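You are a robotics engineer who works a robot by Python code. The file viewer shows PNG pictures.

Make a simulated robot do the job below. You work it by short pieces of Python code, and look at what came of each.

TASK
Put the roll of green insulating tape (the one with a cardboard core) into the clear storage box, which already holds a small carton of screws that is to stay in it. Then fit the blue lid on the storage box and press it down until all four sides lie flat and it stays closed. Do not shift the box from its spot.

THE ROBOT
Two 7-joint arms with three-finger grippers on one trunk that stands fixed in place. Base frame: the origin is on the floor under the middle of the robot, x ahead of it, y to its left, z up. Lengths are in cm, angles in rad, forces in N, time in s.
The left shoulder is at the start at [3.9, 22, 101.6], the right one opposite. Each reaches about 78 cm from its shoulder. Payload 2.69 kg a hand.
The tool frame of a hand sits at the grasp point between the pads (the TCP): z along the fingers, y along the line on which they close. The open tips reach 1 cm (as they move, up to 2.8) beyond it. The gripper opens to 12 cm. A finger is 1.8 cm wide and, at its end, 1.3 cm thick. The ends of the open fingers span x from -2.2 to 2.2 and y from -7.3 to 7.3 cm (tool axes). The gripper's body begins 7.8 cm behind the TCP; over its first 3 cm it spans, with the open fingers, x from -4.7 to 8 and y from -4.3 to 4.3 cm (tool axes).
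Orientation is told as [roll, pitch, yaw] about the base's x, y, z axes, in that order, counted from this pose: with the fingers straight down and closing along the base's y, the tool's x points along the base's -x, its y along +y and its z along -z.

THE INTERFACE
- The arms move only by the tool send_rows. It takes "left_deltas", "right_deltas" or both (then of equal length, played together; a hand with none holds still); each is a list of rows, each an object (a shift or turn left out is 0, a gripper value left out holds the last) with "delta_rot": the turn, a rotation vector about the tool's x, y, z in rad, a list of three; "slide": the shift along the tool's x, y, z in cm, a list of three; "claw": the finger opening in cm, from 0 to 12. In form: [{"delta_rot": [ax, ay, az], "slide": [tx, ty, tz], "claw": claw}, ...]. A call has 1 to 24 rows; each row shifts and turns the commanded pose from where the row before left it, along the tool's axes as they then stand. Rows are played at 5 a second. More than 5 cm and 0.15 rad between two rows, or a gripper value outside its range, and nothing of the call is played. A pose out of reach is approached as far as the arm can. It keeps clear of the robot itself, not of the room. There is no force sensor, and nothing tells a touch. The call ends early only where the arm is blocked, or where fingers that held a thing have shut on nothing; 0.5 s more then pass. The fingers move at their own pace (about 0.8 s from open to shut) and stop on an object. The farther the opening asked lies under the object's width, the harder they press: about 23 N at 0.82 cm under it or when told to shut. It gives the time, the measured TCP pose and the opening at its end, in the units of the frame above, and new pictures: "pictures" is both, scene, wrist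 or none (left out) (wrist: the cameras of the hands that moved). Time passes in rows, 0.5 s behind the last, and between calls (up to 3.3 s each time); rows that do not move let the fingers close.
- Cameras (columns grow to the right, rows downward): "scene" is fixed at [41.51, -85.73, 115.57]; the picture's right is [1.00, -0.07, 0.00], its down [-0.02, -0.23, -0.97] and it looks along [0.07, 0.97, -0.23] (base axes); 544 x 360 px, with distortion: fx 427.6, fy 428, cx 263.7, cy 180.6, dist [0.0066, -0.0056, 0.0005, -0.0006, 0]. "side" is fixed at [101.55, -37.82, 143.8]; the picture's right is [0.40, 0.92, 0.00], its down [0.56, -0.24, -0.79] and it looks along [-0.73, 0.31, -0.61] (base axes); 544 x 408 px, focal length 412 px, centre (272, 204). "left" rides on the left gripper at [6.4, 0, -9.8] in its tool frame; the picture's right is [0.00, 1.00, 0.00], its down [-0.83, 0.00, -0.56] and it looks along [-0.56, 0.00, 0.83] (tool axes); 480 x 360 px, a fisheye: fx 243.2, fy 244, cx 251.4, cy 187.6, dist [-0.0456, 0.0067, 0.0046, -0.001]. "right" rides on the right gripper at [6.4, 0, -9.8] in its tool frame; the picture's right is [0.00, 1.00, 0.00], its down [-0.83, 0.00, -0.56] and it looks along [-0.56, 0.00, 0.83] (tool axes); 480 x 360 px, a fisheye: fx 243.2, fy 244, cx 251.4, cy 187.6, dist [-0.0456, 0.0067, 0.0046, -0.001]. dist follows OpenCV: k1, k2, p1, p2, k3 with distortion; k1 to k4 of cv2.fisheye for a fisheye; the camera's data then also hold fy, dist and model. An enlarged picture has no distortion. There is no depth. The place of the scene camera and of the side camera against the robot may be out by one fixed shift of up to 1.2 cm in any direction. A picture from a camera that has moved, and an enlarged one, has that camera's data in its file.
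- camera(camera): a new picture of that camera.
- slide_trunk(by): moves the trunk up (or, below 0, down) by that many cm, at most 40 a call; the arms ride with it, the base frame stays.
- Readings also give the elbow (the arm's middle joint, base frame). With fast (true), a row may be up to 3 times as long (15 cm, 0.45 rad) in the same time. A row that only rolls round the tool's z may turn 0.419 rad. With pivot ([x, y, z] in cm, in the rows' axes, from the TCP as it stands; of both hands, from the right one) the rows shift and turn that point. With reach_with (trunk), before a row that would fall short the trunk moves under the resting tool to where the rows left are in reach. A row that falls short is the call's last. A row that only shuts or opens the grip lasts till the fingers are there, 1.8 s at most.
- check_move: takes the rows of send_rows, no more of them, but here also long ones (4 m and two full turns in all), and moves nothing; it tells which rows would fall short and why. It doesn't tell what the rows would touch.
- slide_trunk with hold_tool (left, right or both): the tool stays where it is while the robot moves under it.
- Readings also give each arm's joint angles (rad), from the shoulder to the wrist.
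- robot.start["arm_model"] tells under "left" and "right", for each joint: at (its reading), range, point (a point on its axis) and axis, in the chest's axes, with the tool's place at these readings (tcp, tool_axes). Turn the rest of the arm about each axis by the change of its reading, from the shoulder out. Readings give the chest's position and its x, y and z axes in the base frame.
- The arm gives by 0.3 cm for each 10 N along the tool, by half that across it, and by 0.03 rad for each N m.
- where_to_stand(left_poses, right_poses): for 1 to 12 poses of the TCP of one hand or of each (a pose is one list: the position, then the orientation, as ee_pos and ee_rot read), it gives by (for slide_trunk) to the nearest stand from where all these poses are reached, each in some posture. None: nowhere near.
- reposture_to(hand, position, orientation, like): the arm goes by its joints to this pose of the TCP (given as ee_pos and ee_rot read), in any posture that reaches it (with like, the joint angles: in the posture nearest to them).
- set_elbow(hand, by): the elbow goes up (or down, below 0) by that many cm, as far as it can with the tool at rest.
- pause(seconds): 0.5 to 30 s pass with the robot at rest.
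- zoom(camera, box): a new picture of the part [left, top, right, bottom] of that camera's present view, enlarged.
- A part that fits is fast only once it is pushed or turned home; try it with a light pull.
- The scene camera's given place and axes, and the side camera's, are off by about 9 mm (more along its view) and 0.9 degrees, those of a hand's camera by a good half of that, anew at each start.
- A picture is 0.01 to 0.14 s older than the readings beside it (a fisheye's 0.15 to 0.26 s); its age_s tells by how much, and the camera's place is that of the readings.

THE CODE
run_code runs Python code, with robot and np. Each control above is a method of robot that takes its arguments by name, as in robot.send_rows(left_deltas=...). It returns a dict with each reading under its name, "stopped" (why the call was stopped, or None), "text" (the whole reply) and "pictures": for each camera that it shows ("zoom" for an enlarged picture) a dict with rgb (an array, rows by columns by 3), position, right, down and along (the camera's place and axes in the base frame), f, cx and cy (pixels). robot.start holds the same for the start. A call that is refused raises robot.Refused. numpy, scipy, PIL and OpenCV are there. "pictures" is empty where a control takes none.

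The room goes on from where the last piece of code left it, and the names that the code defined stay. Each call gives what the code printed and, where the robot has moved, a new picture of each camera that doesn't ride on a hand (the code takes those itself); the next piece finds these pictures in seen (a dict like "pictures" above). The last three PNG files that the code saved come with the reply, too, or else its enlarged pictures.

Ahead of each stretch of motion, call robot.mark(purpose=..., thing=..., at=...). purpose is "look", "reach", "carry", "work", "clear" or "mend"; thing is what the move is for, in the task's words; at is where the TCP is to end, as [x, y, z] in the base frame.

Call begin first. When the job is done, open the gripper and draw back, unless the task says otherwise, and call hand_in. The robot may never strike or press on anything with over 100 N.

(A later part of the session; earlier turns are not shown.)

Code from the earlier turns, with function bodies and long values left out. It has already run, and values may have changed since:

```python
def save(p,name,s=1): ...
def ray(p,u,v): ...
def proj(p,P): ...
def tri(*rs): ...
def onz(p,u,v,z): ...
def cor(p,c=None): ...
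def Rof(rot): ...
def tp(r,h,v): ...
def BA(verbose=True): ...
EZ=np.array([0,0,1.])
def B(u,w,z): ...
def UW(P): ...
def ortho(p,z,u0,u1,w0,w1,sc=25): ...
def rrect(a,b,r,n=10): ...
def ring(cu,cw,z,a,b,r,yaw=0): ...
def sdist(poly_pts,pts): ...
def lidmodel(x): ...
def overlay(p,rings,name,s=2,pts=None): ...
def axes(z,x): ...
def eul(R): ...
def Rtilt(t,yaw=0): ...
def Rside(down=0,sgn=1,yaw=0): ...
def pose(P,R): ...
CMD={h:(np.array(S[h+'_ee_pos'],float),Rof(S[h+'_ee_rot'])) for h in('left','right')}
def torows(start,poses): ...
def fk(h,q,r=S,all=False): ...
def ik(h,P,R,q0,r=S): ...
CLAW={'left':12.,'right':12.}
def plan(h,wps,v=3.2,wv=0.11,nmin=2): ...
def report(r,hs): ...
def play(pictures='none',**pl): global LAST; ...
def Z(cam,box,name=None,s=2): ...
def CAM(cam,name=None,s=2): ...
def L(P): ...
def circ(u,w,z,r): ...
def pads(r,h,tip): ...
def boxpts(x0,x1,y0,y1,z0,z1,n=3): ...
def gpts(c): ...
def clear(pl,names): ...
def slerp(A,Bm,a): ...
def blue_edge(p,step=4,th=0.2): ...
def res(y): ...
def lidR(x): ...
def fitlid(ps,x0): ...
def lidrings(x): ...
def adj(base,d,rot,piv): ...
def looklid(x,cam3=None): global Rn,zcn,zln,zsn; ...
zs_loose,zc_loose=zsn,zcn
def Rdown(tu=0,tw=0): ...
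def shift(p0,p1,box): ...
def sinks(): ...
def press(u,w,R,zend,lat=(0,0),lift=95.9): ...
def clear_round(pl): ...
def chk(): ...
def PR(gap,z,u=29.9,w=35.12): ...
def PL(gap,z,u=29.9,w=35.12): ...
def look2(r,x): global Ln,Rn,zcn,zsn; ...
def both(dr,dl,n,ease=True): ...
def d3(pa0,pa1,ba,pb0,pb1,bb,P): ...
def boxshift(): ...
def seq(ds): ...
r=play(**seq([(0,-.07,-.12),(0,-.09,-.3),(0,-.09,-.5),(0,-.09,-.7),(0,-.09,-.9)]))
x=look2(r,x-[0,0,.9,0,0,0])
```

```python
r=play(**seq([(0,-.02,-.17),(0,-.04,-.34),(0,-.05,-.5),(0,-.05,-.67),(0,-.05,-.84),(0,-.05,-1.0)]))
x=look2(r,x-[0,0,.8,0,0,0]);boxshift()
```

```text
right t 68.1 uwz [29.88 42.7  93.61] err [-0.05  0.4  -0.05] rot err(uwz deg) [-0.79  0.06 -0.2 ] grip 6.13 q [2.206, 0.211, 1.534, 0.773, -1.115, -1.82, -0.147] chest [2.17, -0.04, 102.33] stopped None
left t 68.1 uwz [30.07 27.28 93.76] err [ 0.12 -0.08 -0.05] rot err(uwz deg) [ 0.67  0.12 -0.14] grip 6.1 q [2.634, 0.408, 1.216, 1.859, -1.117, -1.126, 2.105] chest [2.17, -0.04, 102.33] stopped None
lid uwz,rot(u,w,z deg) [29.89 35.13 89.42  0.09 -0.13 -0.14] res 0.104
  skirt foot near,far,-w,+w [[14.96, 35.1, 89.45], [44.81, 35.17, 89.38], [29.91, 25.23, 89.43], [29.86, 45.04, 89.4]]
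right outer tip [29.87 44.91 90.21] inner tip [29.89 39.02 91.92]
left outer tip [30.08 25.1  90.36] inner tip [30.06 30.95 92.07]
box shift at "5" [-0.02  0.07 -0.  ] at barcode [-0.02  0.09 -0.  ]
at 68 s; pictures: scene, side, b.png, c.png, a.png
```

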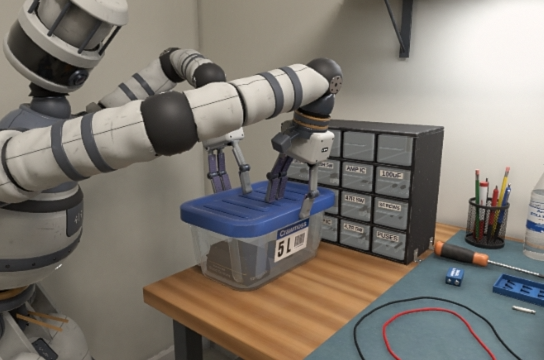

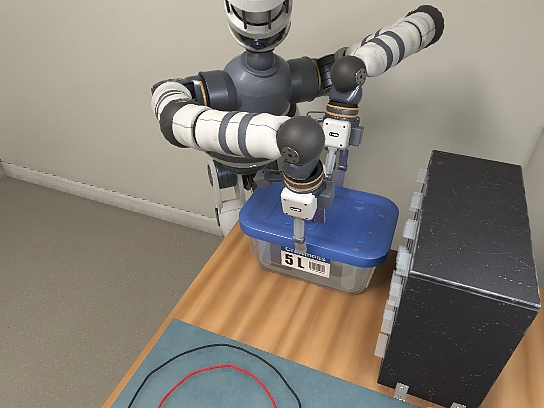

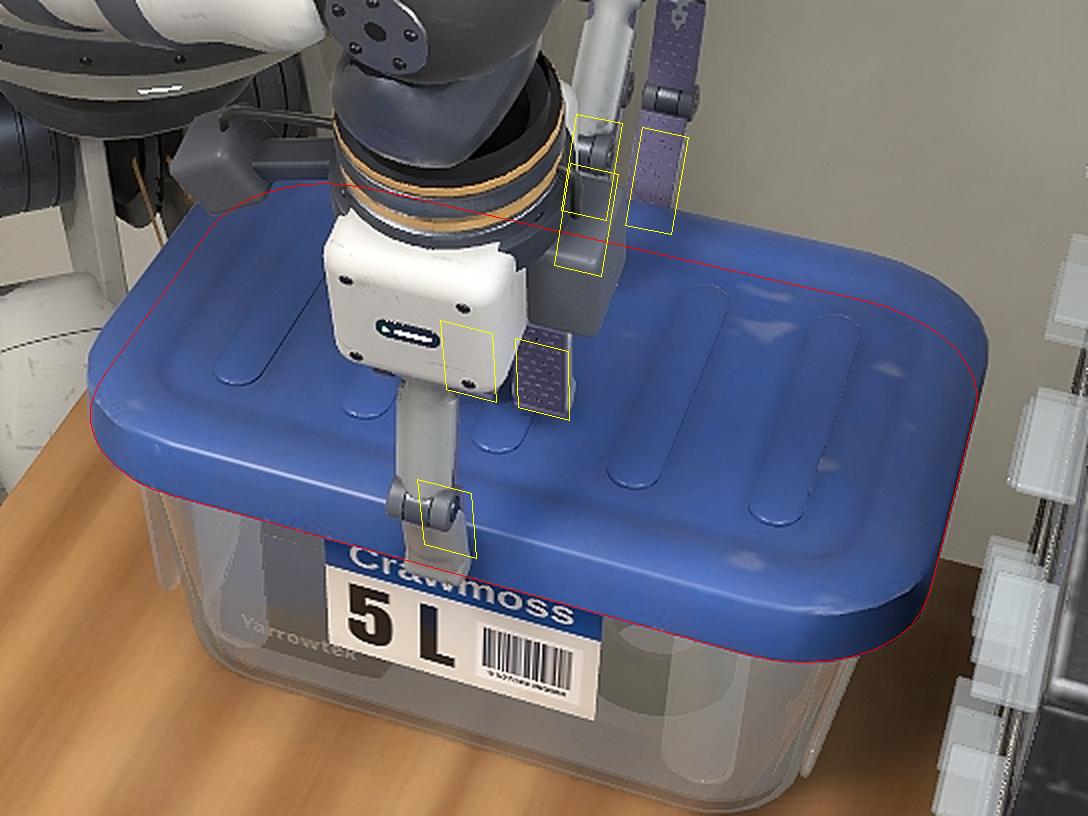

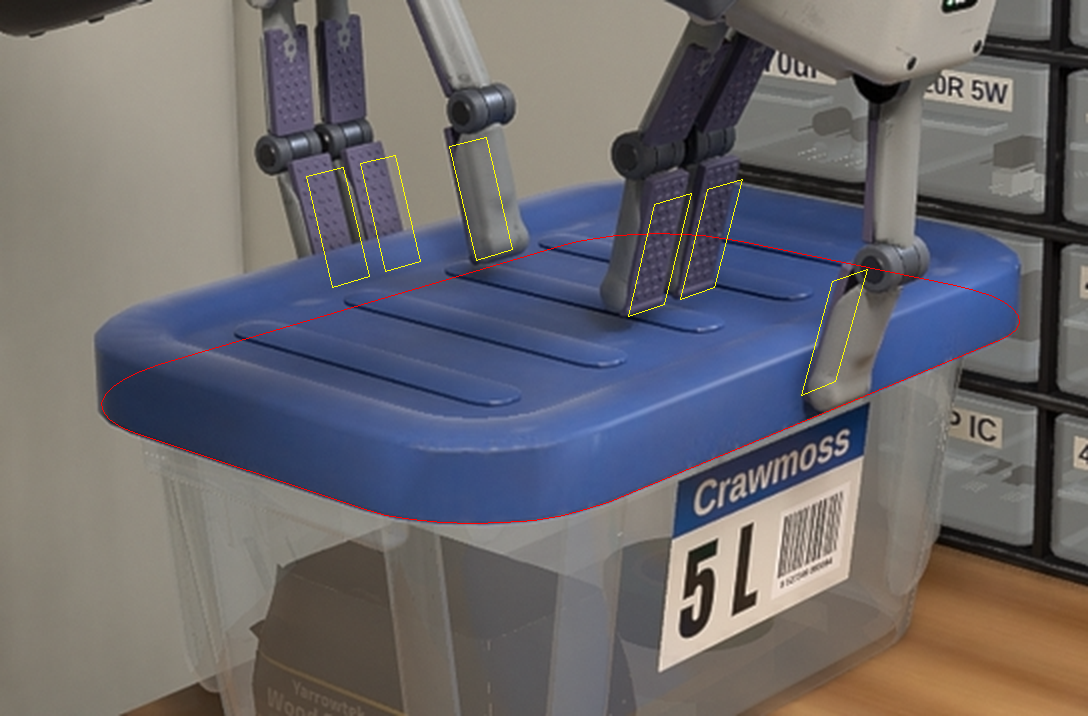

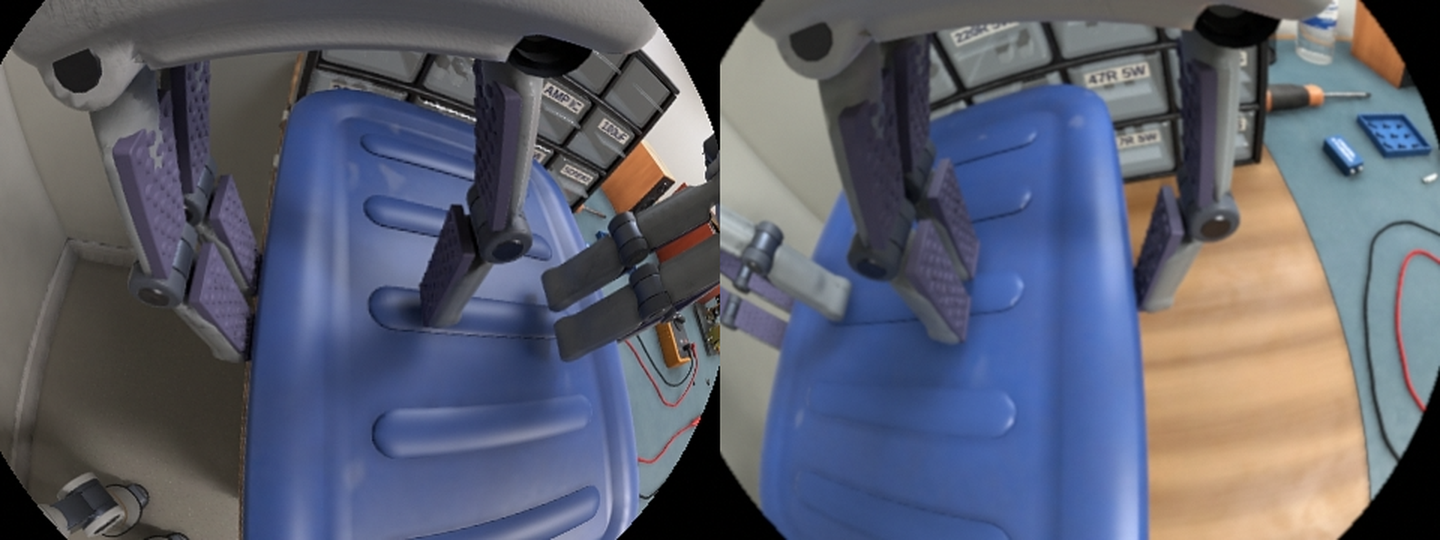

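```python
def lidshift():
    print('lid shift far ribs',d3(zs_loose,zsn,(600,440,850,580),zc_loose,zcn,(955,235,1030,350),B(39.5,40.5,91.3)),'near',d3(zs_loose,zsn,(85,340,290,520),zc_loose,zcn,(380,370,620,540),B(19,42,90.8)))
lidshift()
robot.mark(purpose='work',thing='blue lid',at=L(CMD['right'][0]-0.5*EZ))
r=play(**seq([(0,.02,-.15),(0,.03,-.3),(0,.03,-.45),(0,.03,-.55)]))
x=look2(r,x);boxshift();lidshift()
```

```text
lid shift far ribs [ 0.05 -0.04  0.02] near [-0.02  0.13  0.06]
right t 69.3 uwz [29.84 42.57 93.39] err [-0.09  0.23  0.28] rot err(uwz deg) [-0.84  0.29 -0.2 ] grip 6.09 q [2.201, 0.22, 1.531, 0.785, -1.115, -1.808, -0.145] chest [2.12, -0.01, 102.33] stopped None
left t 69.3 uwz [29.8  27.16 93.29] err [-0.15 -0.23  0.03] rot err(uwz deg) [ 0.84  0.06 -0.08] grip 6.13 q [2.628, 0.401, 1.21, 1.859, -1.121, -1.117, 2.107] chest [2.12, -0.01, 102.33] stopped None
lid uwz,rot(u,w,z deg) [29.87 35.14 89.34  0.02 -0.19 -0.22] res 0.107
  skirt foot near,far,-w,+w [[14.94, 35.08, 89.39], [44.79, 35.2, 89.29], [29.9, 25.24, 89.34], [29.83, 45.04, 89.34]]
right outer tip [29.85 44.76 90.  ] inner tip [29.86 38.91 91.69]
left outer tip [29.81 24.95 89.89] inner tip [29.8  30.84 91.6 ]
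box shift at "5" [-0.02  0.07 -0.  ] at barcode [-0.02  0.09 -0.  ]
lid shift far ribs [ 0.04 -0.03 -0.03] near [-0.03  0.16  0.01]
at 69 s; pictures: scene, side, b.png, c.png, a.png
```

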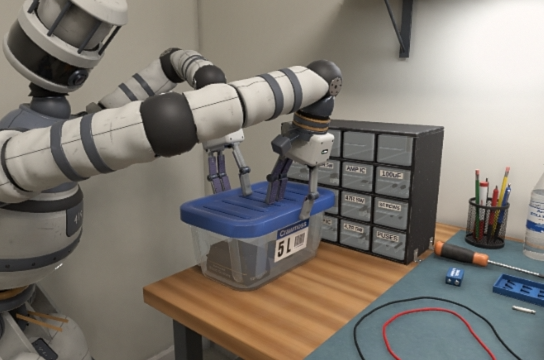

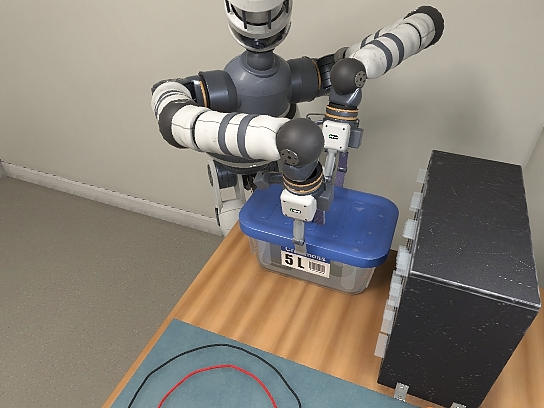

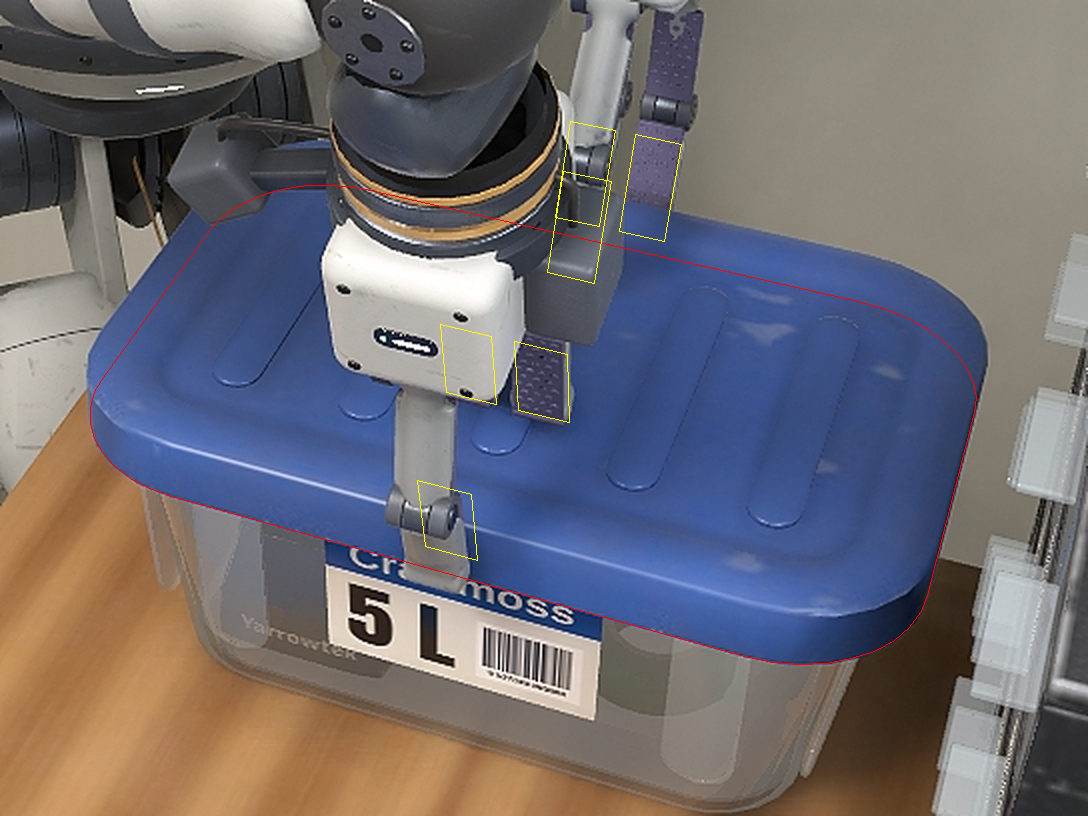

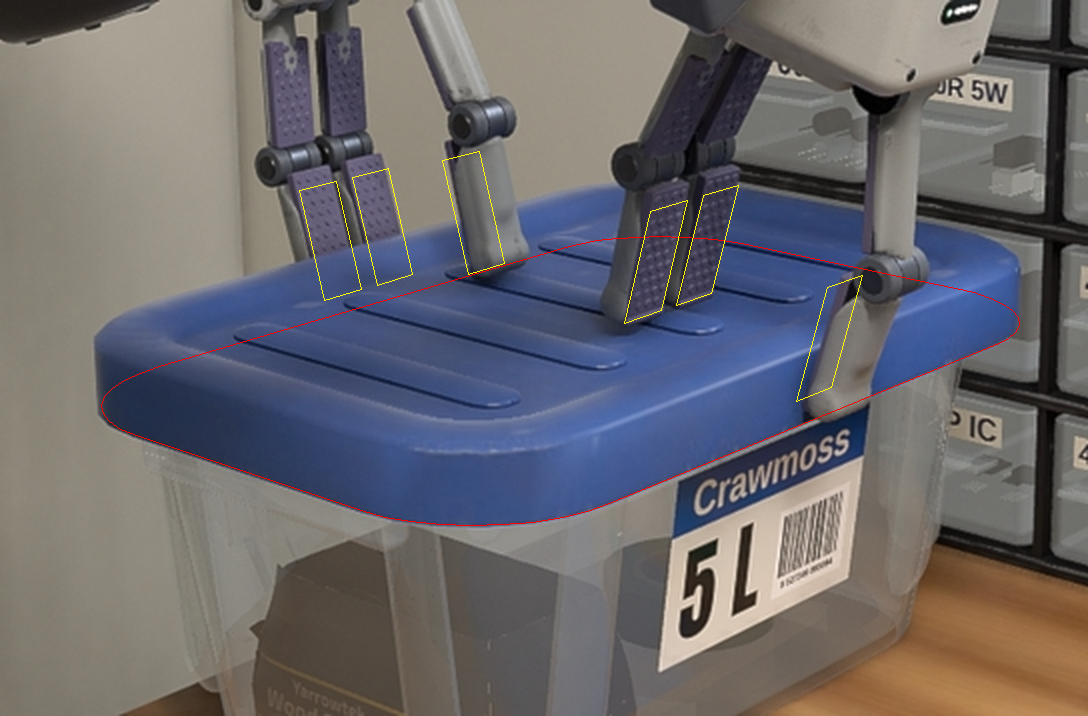

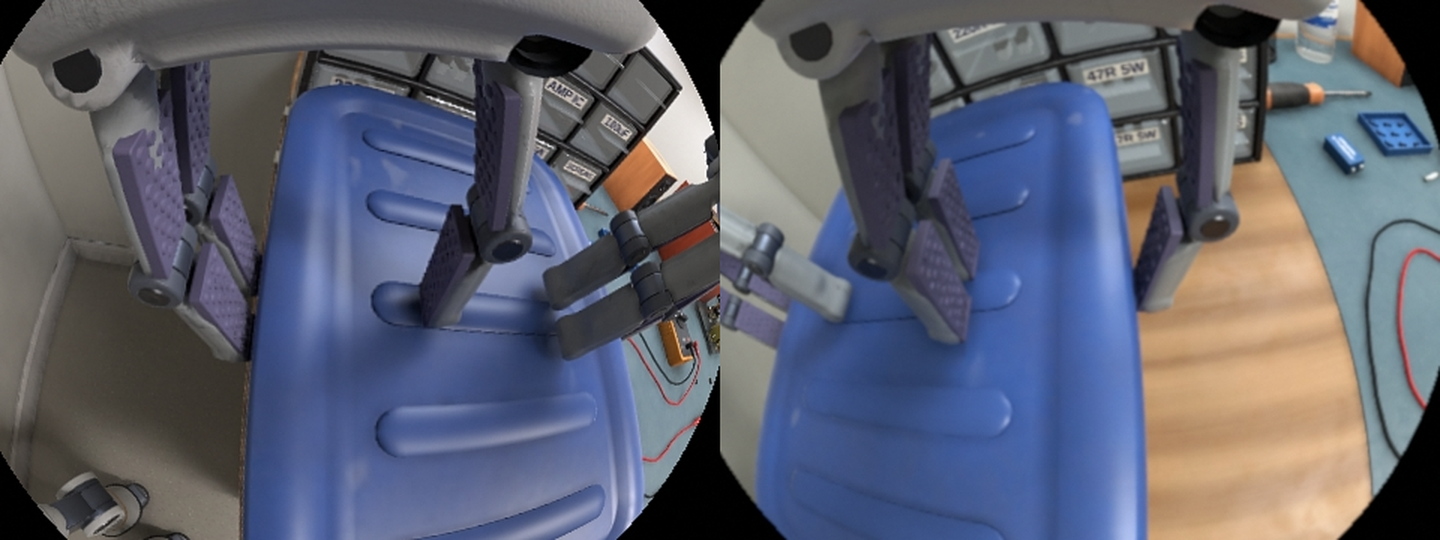

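```python
robot.mark(purpose='work',thing='blue lid',at=L(CMD['right'][0]-0.5*EZ))
r=play(**seq([((0,0,-d),(0,0,-d-0.12*min(1,d/.6))) for d in (.2,.45,.7,.95,1.15,1.25,1.25)]))
x=look2(r,x);boxshift();lidshift()
```

```text
right t 71.4 uwz [29.71 42.61 92.82] err [-0.22  0.27  0.96] rot err(uwz deg) [ 0.3   0.29 -0.25] grip 6.33 q [2.187, 0.216, 1.527, 0.766, -1.103, -1.805, -0.157] chest [1.95, 0.03, 102.08] stopped None
left t 71.4 uwz [29.86 27.26 92.58] err [-0.09 -0.14  0.69] rot err(uwz deg) [-0.93  0.23 -0.08] grip 6.46 q [2.627, 0.414, 1.192, 1.888, -1.154, -1.072, 2.128] chest [1.95, 0.03, 102.08] stopped None
lid uwz,rot(u,w,z deg) [29.86 35.14 89.34  0.02 -0.18 -0.21] res 0.086
  skirt foot near,far,-w,+w [[14.93, 35.09, 89.39], [44.79, 35.2, 89.3], [29.9, 25.24, 89.35], [29.82, 45.04, 89.34]]
right outer tip [29.72 44.84 89.35] inner tip [29.74 38.8  91.23]
left outer tip [29.88 25.   89.06] inner tip [29.86 31.15 91.05]
box shift at "5" [-0.03  0.07 -0.01] at barcode [-0.03  0.09  0.  ]
lid shift far ribs [ 0.05 -0.03 -0.03] near [-0.02  0.21  0.  ]
at 71 s; pictures: scene, side, b.png, c.png, a.png
```

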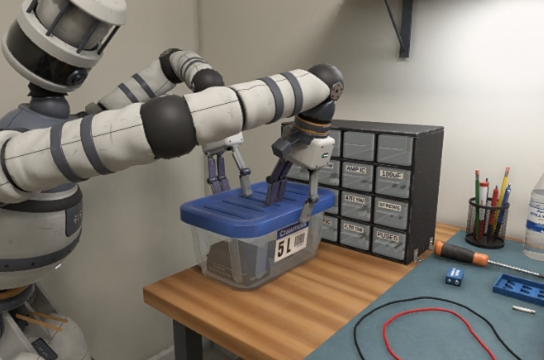

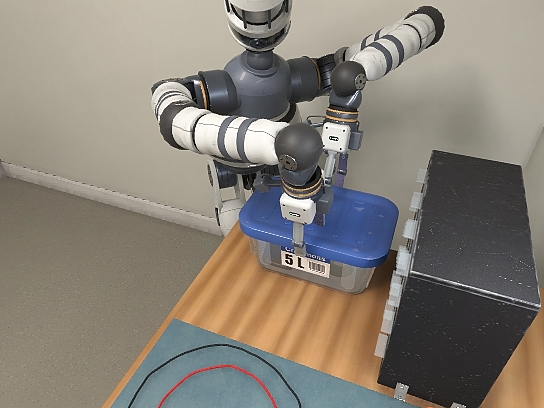

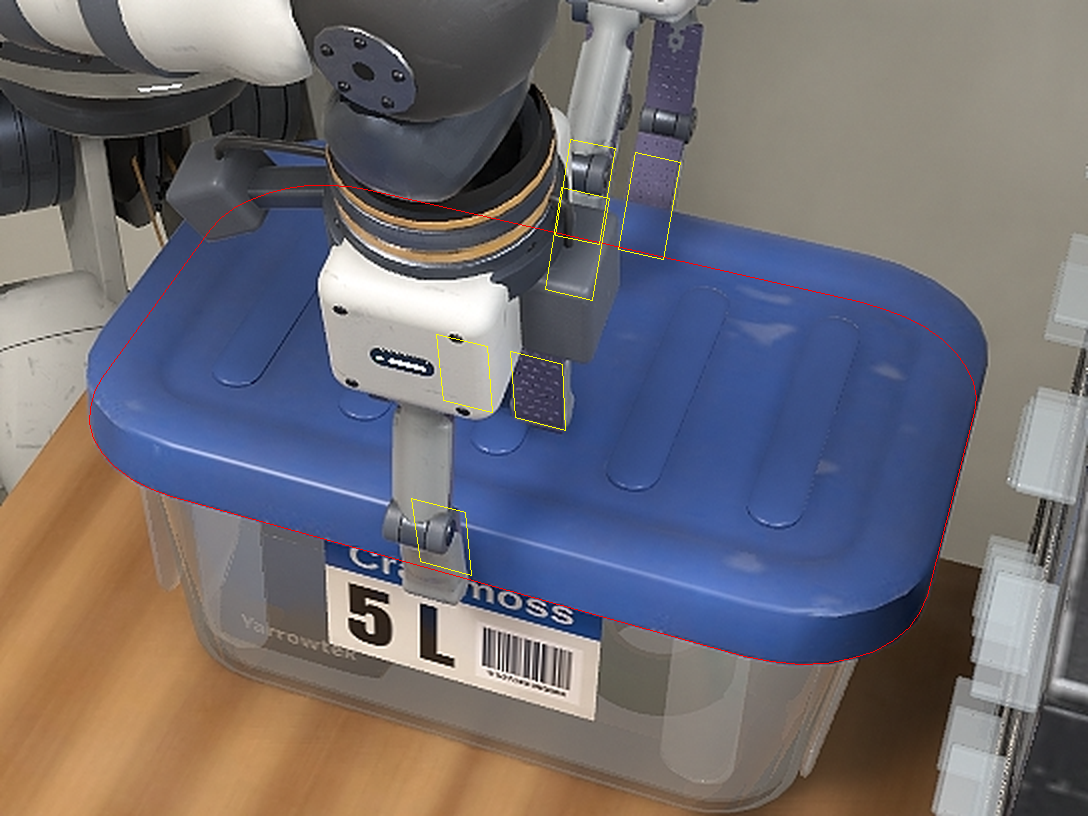

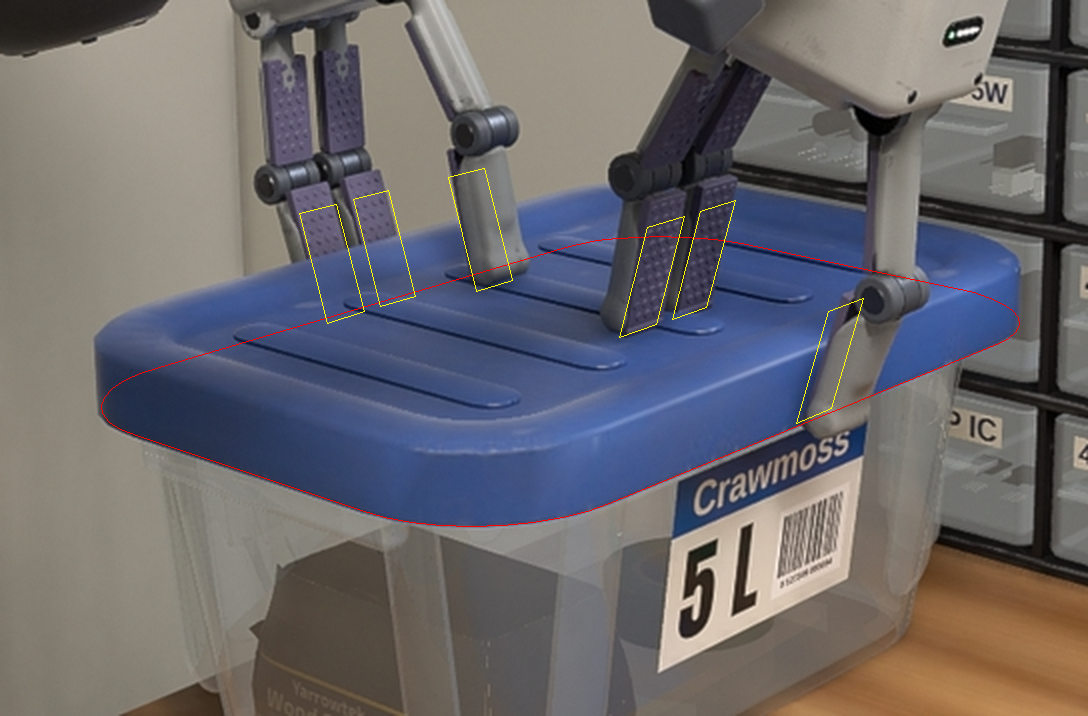

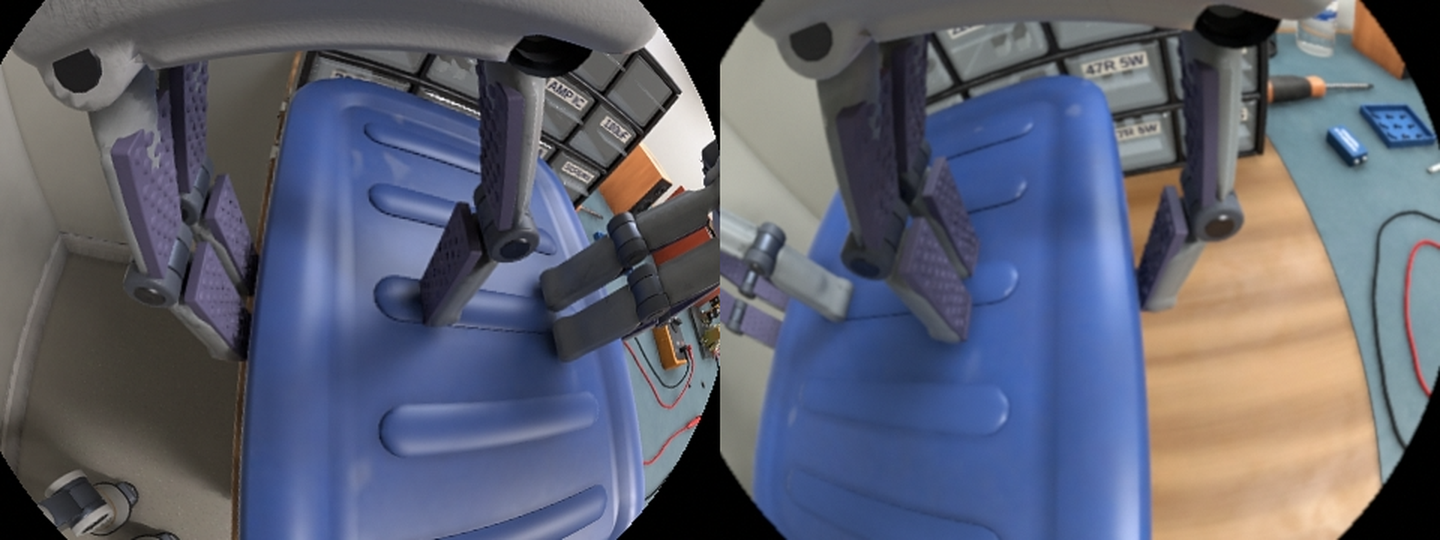

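```python
zs_p2,zc_p2=zsn,zcn
robot.mark(purpose='work',thing='blue lid',at=L(CMD['right'][0]+1.4*EZ))
r=play(**seq([((0,0,1.4*a),(0,0,1.28*a)) for a in (.2,.45,.65,.8,.9,1.0)]))
x=look2(r,x);boxshift();lidshift()
```

```text
right t 73.2 uwz [29.77 42.71 93.31] err [-0.16  0.37  0.05] rot err(uwz deg) [-0.84  0.11 -0.14] grip 6.09 q [2.203, 0.216, 1.518, 0.782, -1.105, -1.806, -0.147] chest [2.06, 0.0, 102.27] stopped None
left t 73.2 uwz [29.94 27.18 93.28] err [-0.01 -0.21  0.11] rot err(uwz deg) [ 0.15  0.06 -0.25] grip 6.11 q [2.618, 0.412, 1.215, 1.873, -1.141, -1.112, 2.119] chest [2.06, 0.0, 102.27] stopped None
lid uwz,rot(u,w,z deg) [29.88 35.22 89.66 -0.63 -0.05 -0.36] res 0.119
  skirt foot near,far,-w,+w [[14.95, 35.13, 89.68], [44.81, 35.32, 89.65], [29.94, 25.32, 89.55], [29.82, 45.12, 89.77]]
right outer tip [29.77 44.9  89.92] inner tip [29.78 39.05 91.61]
left outer tip [29.95 25.03 89.86] inner tip [29.92 30.87 91.63]
box shift at "5" [-0.03  0.07 -0.  ] at barcode [-0.03  0.09  0.01]
lid shift far ribs [ 0.08 -0.05  0.25] near [-0.12 -0.    0.12]
at 73 s; pictures: scene, side, b.png, c.png, a.png
```

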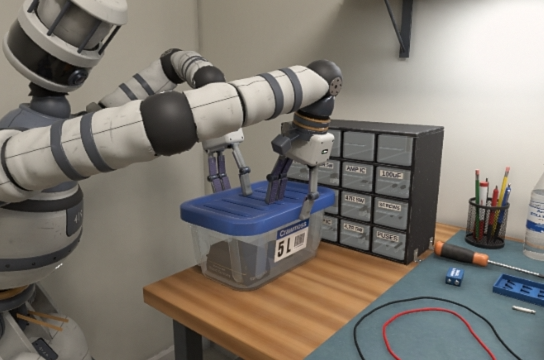

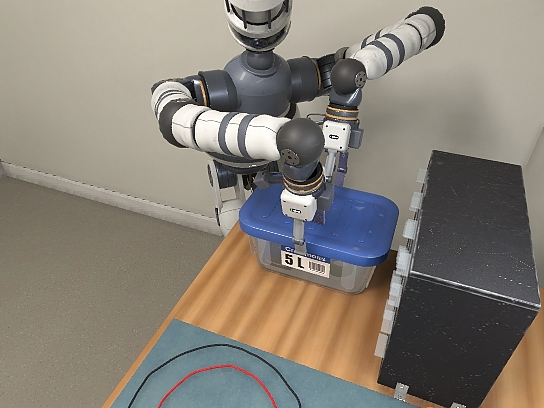

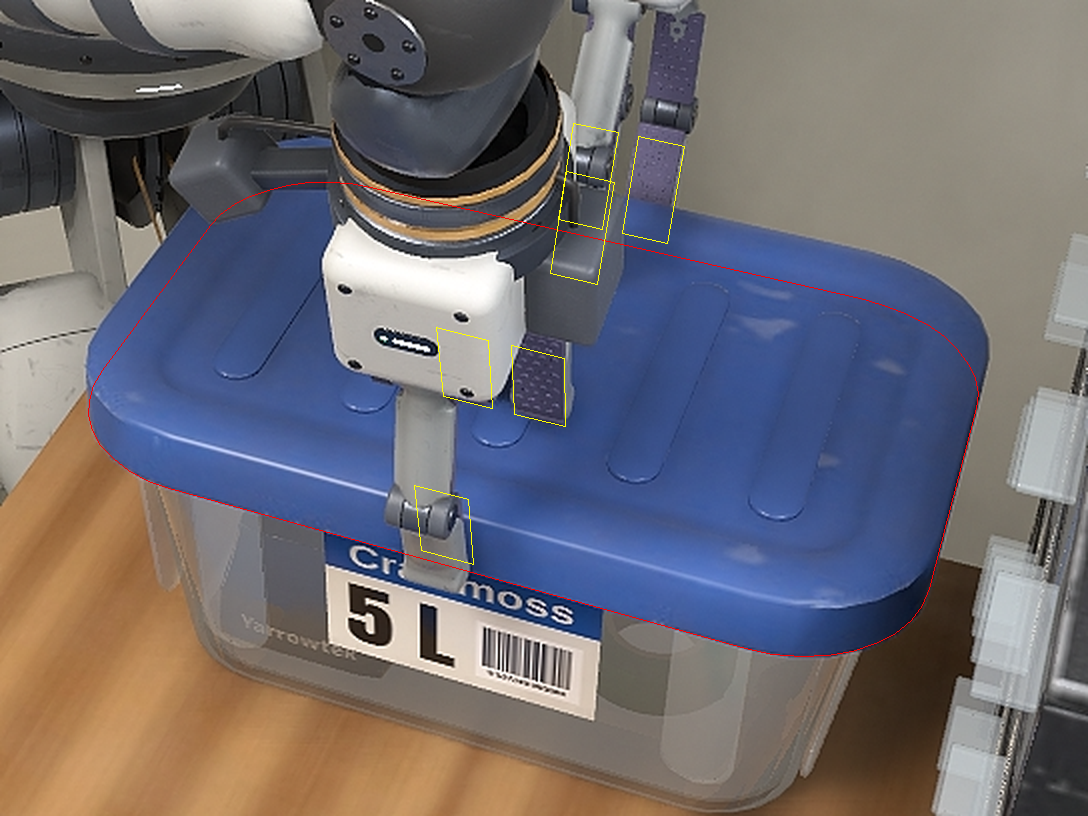

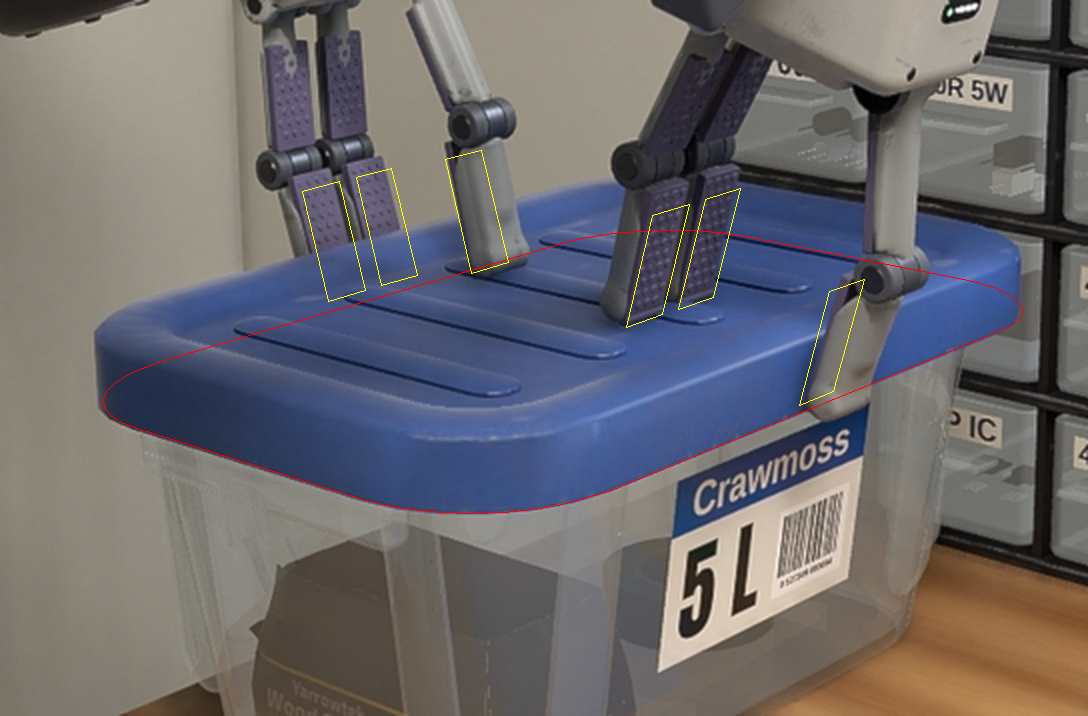

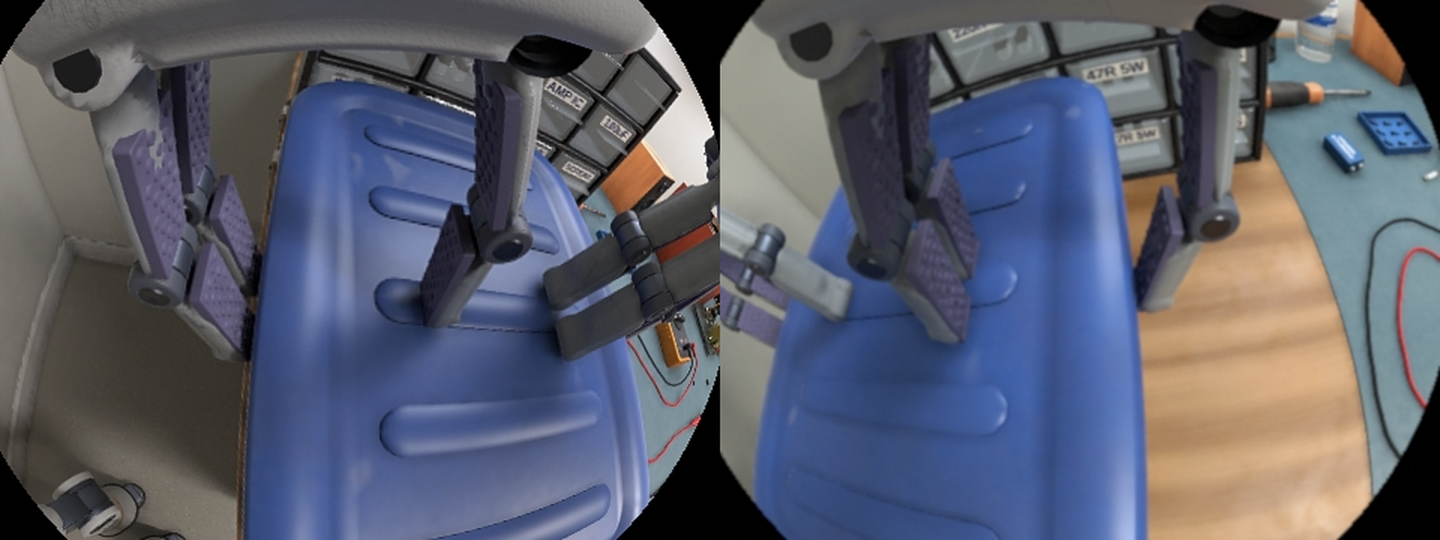

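```python
robot.mark(purpose='mend',thing='blue lid',at=L(CMD['right'][0]+4.5*EZ))
pl=both((0,0,4.5),(0,0,4.5),3)
print(robot.check_move(right_deltas=torows(CMD['right'],pl['right']),left_deltas=torows(CMD['left'],pl['left']))['text'])
r=play(**both((0,0,0.45),(0,0,0.6),3))
x=look2(r,x+[0,0,.5,0,0,0]);boxshift()
```

```text
every row is in reach
right t 74.1 uwz [29.95 42.71 93.7 ] err [ 0.02  0.37 -0.01] rot err(uwz deg) [-0.84  0.11 -0.14] grip 6.16 q [2.208, 0.206, 1.517, 0.763, -1.103, -1.815, -0.155] chest [2.06, 0.0, 102.28] stopped None
left t 74.1 uwz [29.9  27.24 93.57] err [-0.05 -0.15 -0.2 ] rot err(uwz deg) [0.5  0.06 0.03] grip 6.11 q [2.623, 0.407, 1.22, 1.857, -1.126, -1.126, 2.11] chest [2.06, 0.0, 102.28] stopped None
lid uwz,rot(u,w,z deg) [29.9  35.24 90.05 -0.23 -0.05 -0.16] res 0.116
  skirt foot near,far,-w,+w [[14.97, 35.2, 90.06], [44.83, 35.28, 90.03], [29.93, 25.34, 90.01], [29.87, 45.14, 90.09]]
right outer tip [29.95 44.93 90.3 ] inner tip [29.97 39.01 92.01]
left outer tip [29.91 25.07 90.16] inner tip [29.91 30.93 91.9 ]
box shift at "5" [-0.03  0.07 -0.  ] at barcode [-0.03  0.09  0.01]
at 74 s; pictures: scene, side, b.png, c.png, a.png
```

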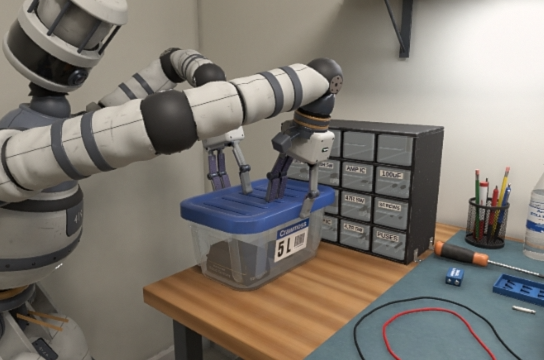

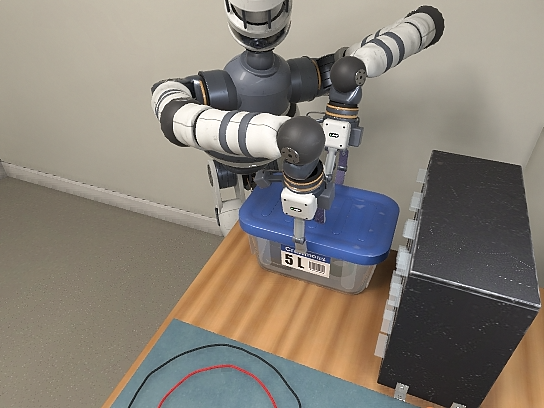

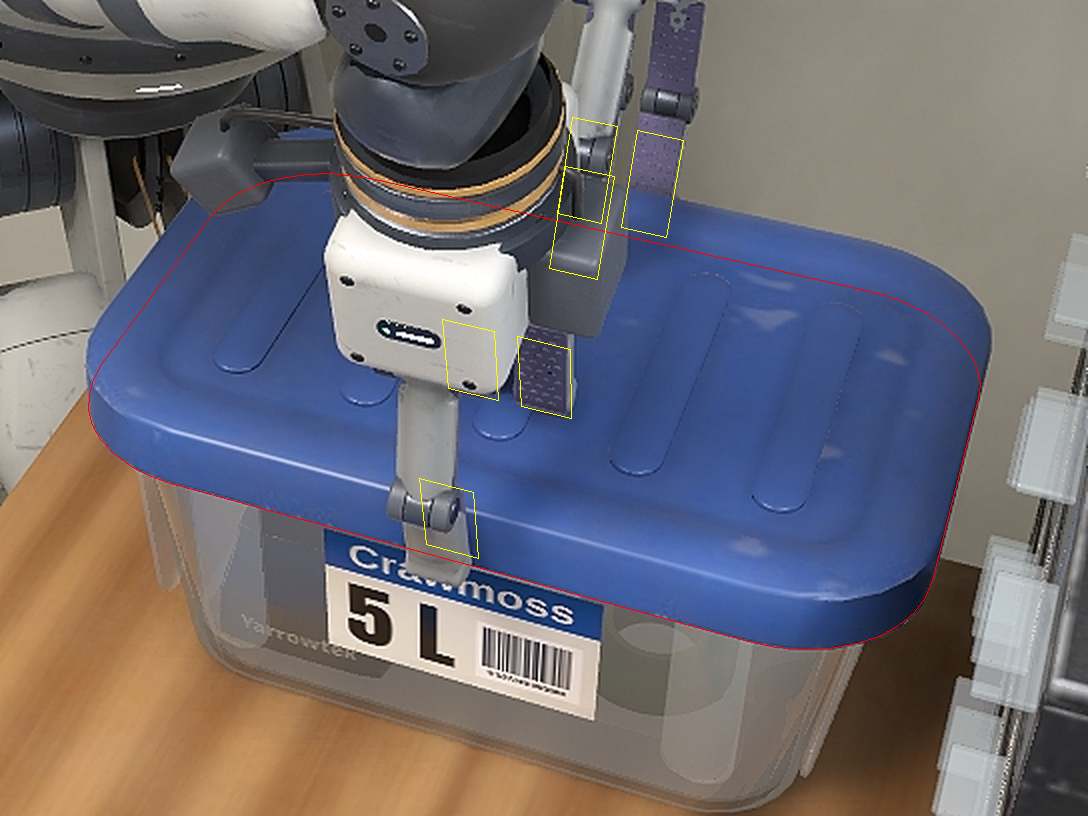

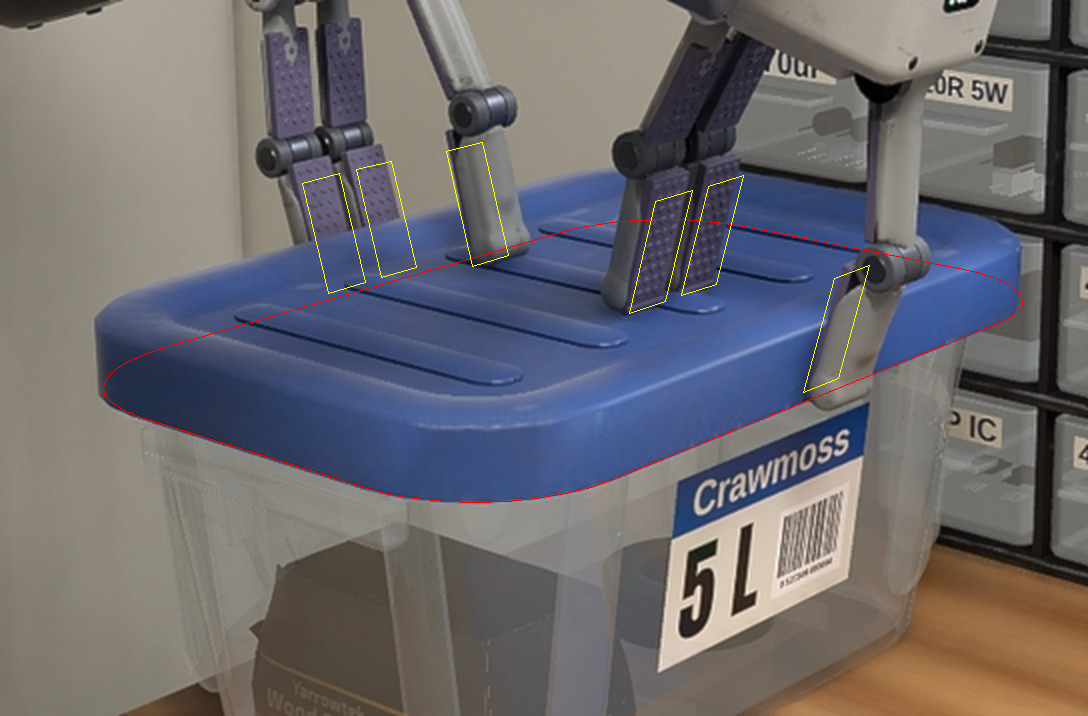

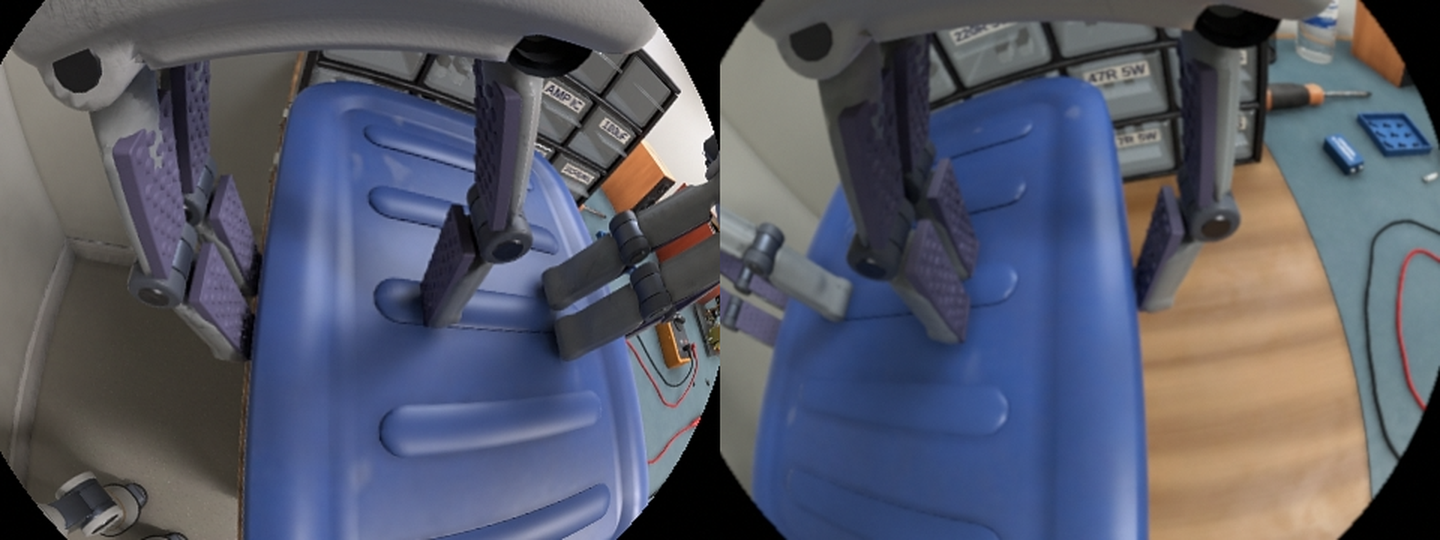

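```python
r=play(**both((0,0,4.0),(0,0,4.0),7))
x=look2(r,x+[0,0,4,0,0,0]);boxshift()
za=Z('scene',[175,185,255,240],'a.png');zb=Z('scene',[270,165,345,215],'b.png')
```

```text
right t 76.2 uwz [29.86 42.72 96.31] err [-0.07  0.38 -1.4 ] rot err(uwz deg) [-0.96  0.06 -0.14] grip 5.99 q [2.255, 0.164, 1.51, 0.667, -1.082, -1.873, -0.187] chest [2.06, 0.0, 102.28] stopped stopped in row 5 (left hand): the held thing left the tool; the commanded pose is now the measured one
left t 76.2 uwz [29.88 27.29 96.3 ] err [-0.07 -0.11 -1.47] rot err(uwz deg) [ 0.61  0.06 -0.02] grip 6.01 q [2.663, 0.407, 1.246, 1.808, -1.061, -1.182, 2.065] chest [2.06, 0.0, 102.28] stopped stopped in row 5 (left hand): the held thing left the tool; the commanded pose is now the measured one
t: 76.2
left_ee_pos: [40.42, 1.83, 96.3]
left_ee_rot: [-0.286, -0.001, 0.785]
left_grip_width: 6.01
left_joint angles: [2.663, 0.407, 1.246, 1.808, -1.061, -1.182, 2.065]
left_elbow: [25.46, 31.13, 119.15]
right_ee_pos: [51.32, -9.09, 96.31]
right_ee_rot: [0.28, -0.001, 0.783]
right_grip_width: 5.99
right_joint angles: [2.255, 0.164, 1.51, 0.667, -1.082, -1.873, -0.187]
right_elbow: [31.69, -24.05, 110.32]
left joints allow a turn about the tool's z of: [5.236, -1.222]
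right joints allow a turn about the tool's z of: [3.316, -2.793]
trunk travel left (down, up): [-38.2, 5.6]
chest position: [2.06, 0.0, 102.28]
chest axes: [[0.9338, 0.0, -0.3577], [0.0, 1.0, 0.0], [0.3577, 0.0, 0.9338]]
stopped in row 5 (left hand): the held thing left the tool; the commanded pose is now the measured one
lid uwz,rot(u,w,z deg) [ 24.26  41.33  92.01 -29.04 -12.75  13.61] res 1.007
  skirt foot near,far,-w,+w [[10.1, 43.85, 96.0], [38.42, 38.82, 88.01], [21.51, 32.94, 87.54], [27.02, 49.73, 96.47]]
right outer tip [29.86 44.86 92.94] inner tip [29.87 39.11 94.59]
left outer tip [29.88 25.15 92.91] inner tip [29.88 30.92 94.61]
box shift at "5" [-0.03  0.07 -0.  ] at barcode [-0.03  0.08  0.  ]
at 76 s; pictures: scene, side, c.png, a.png, b.png
```

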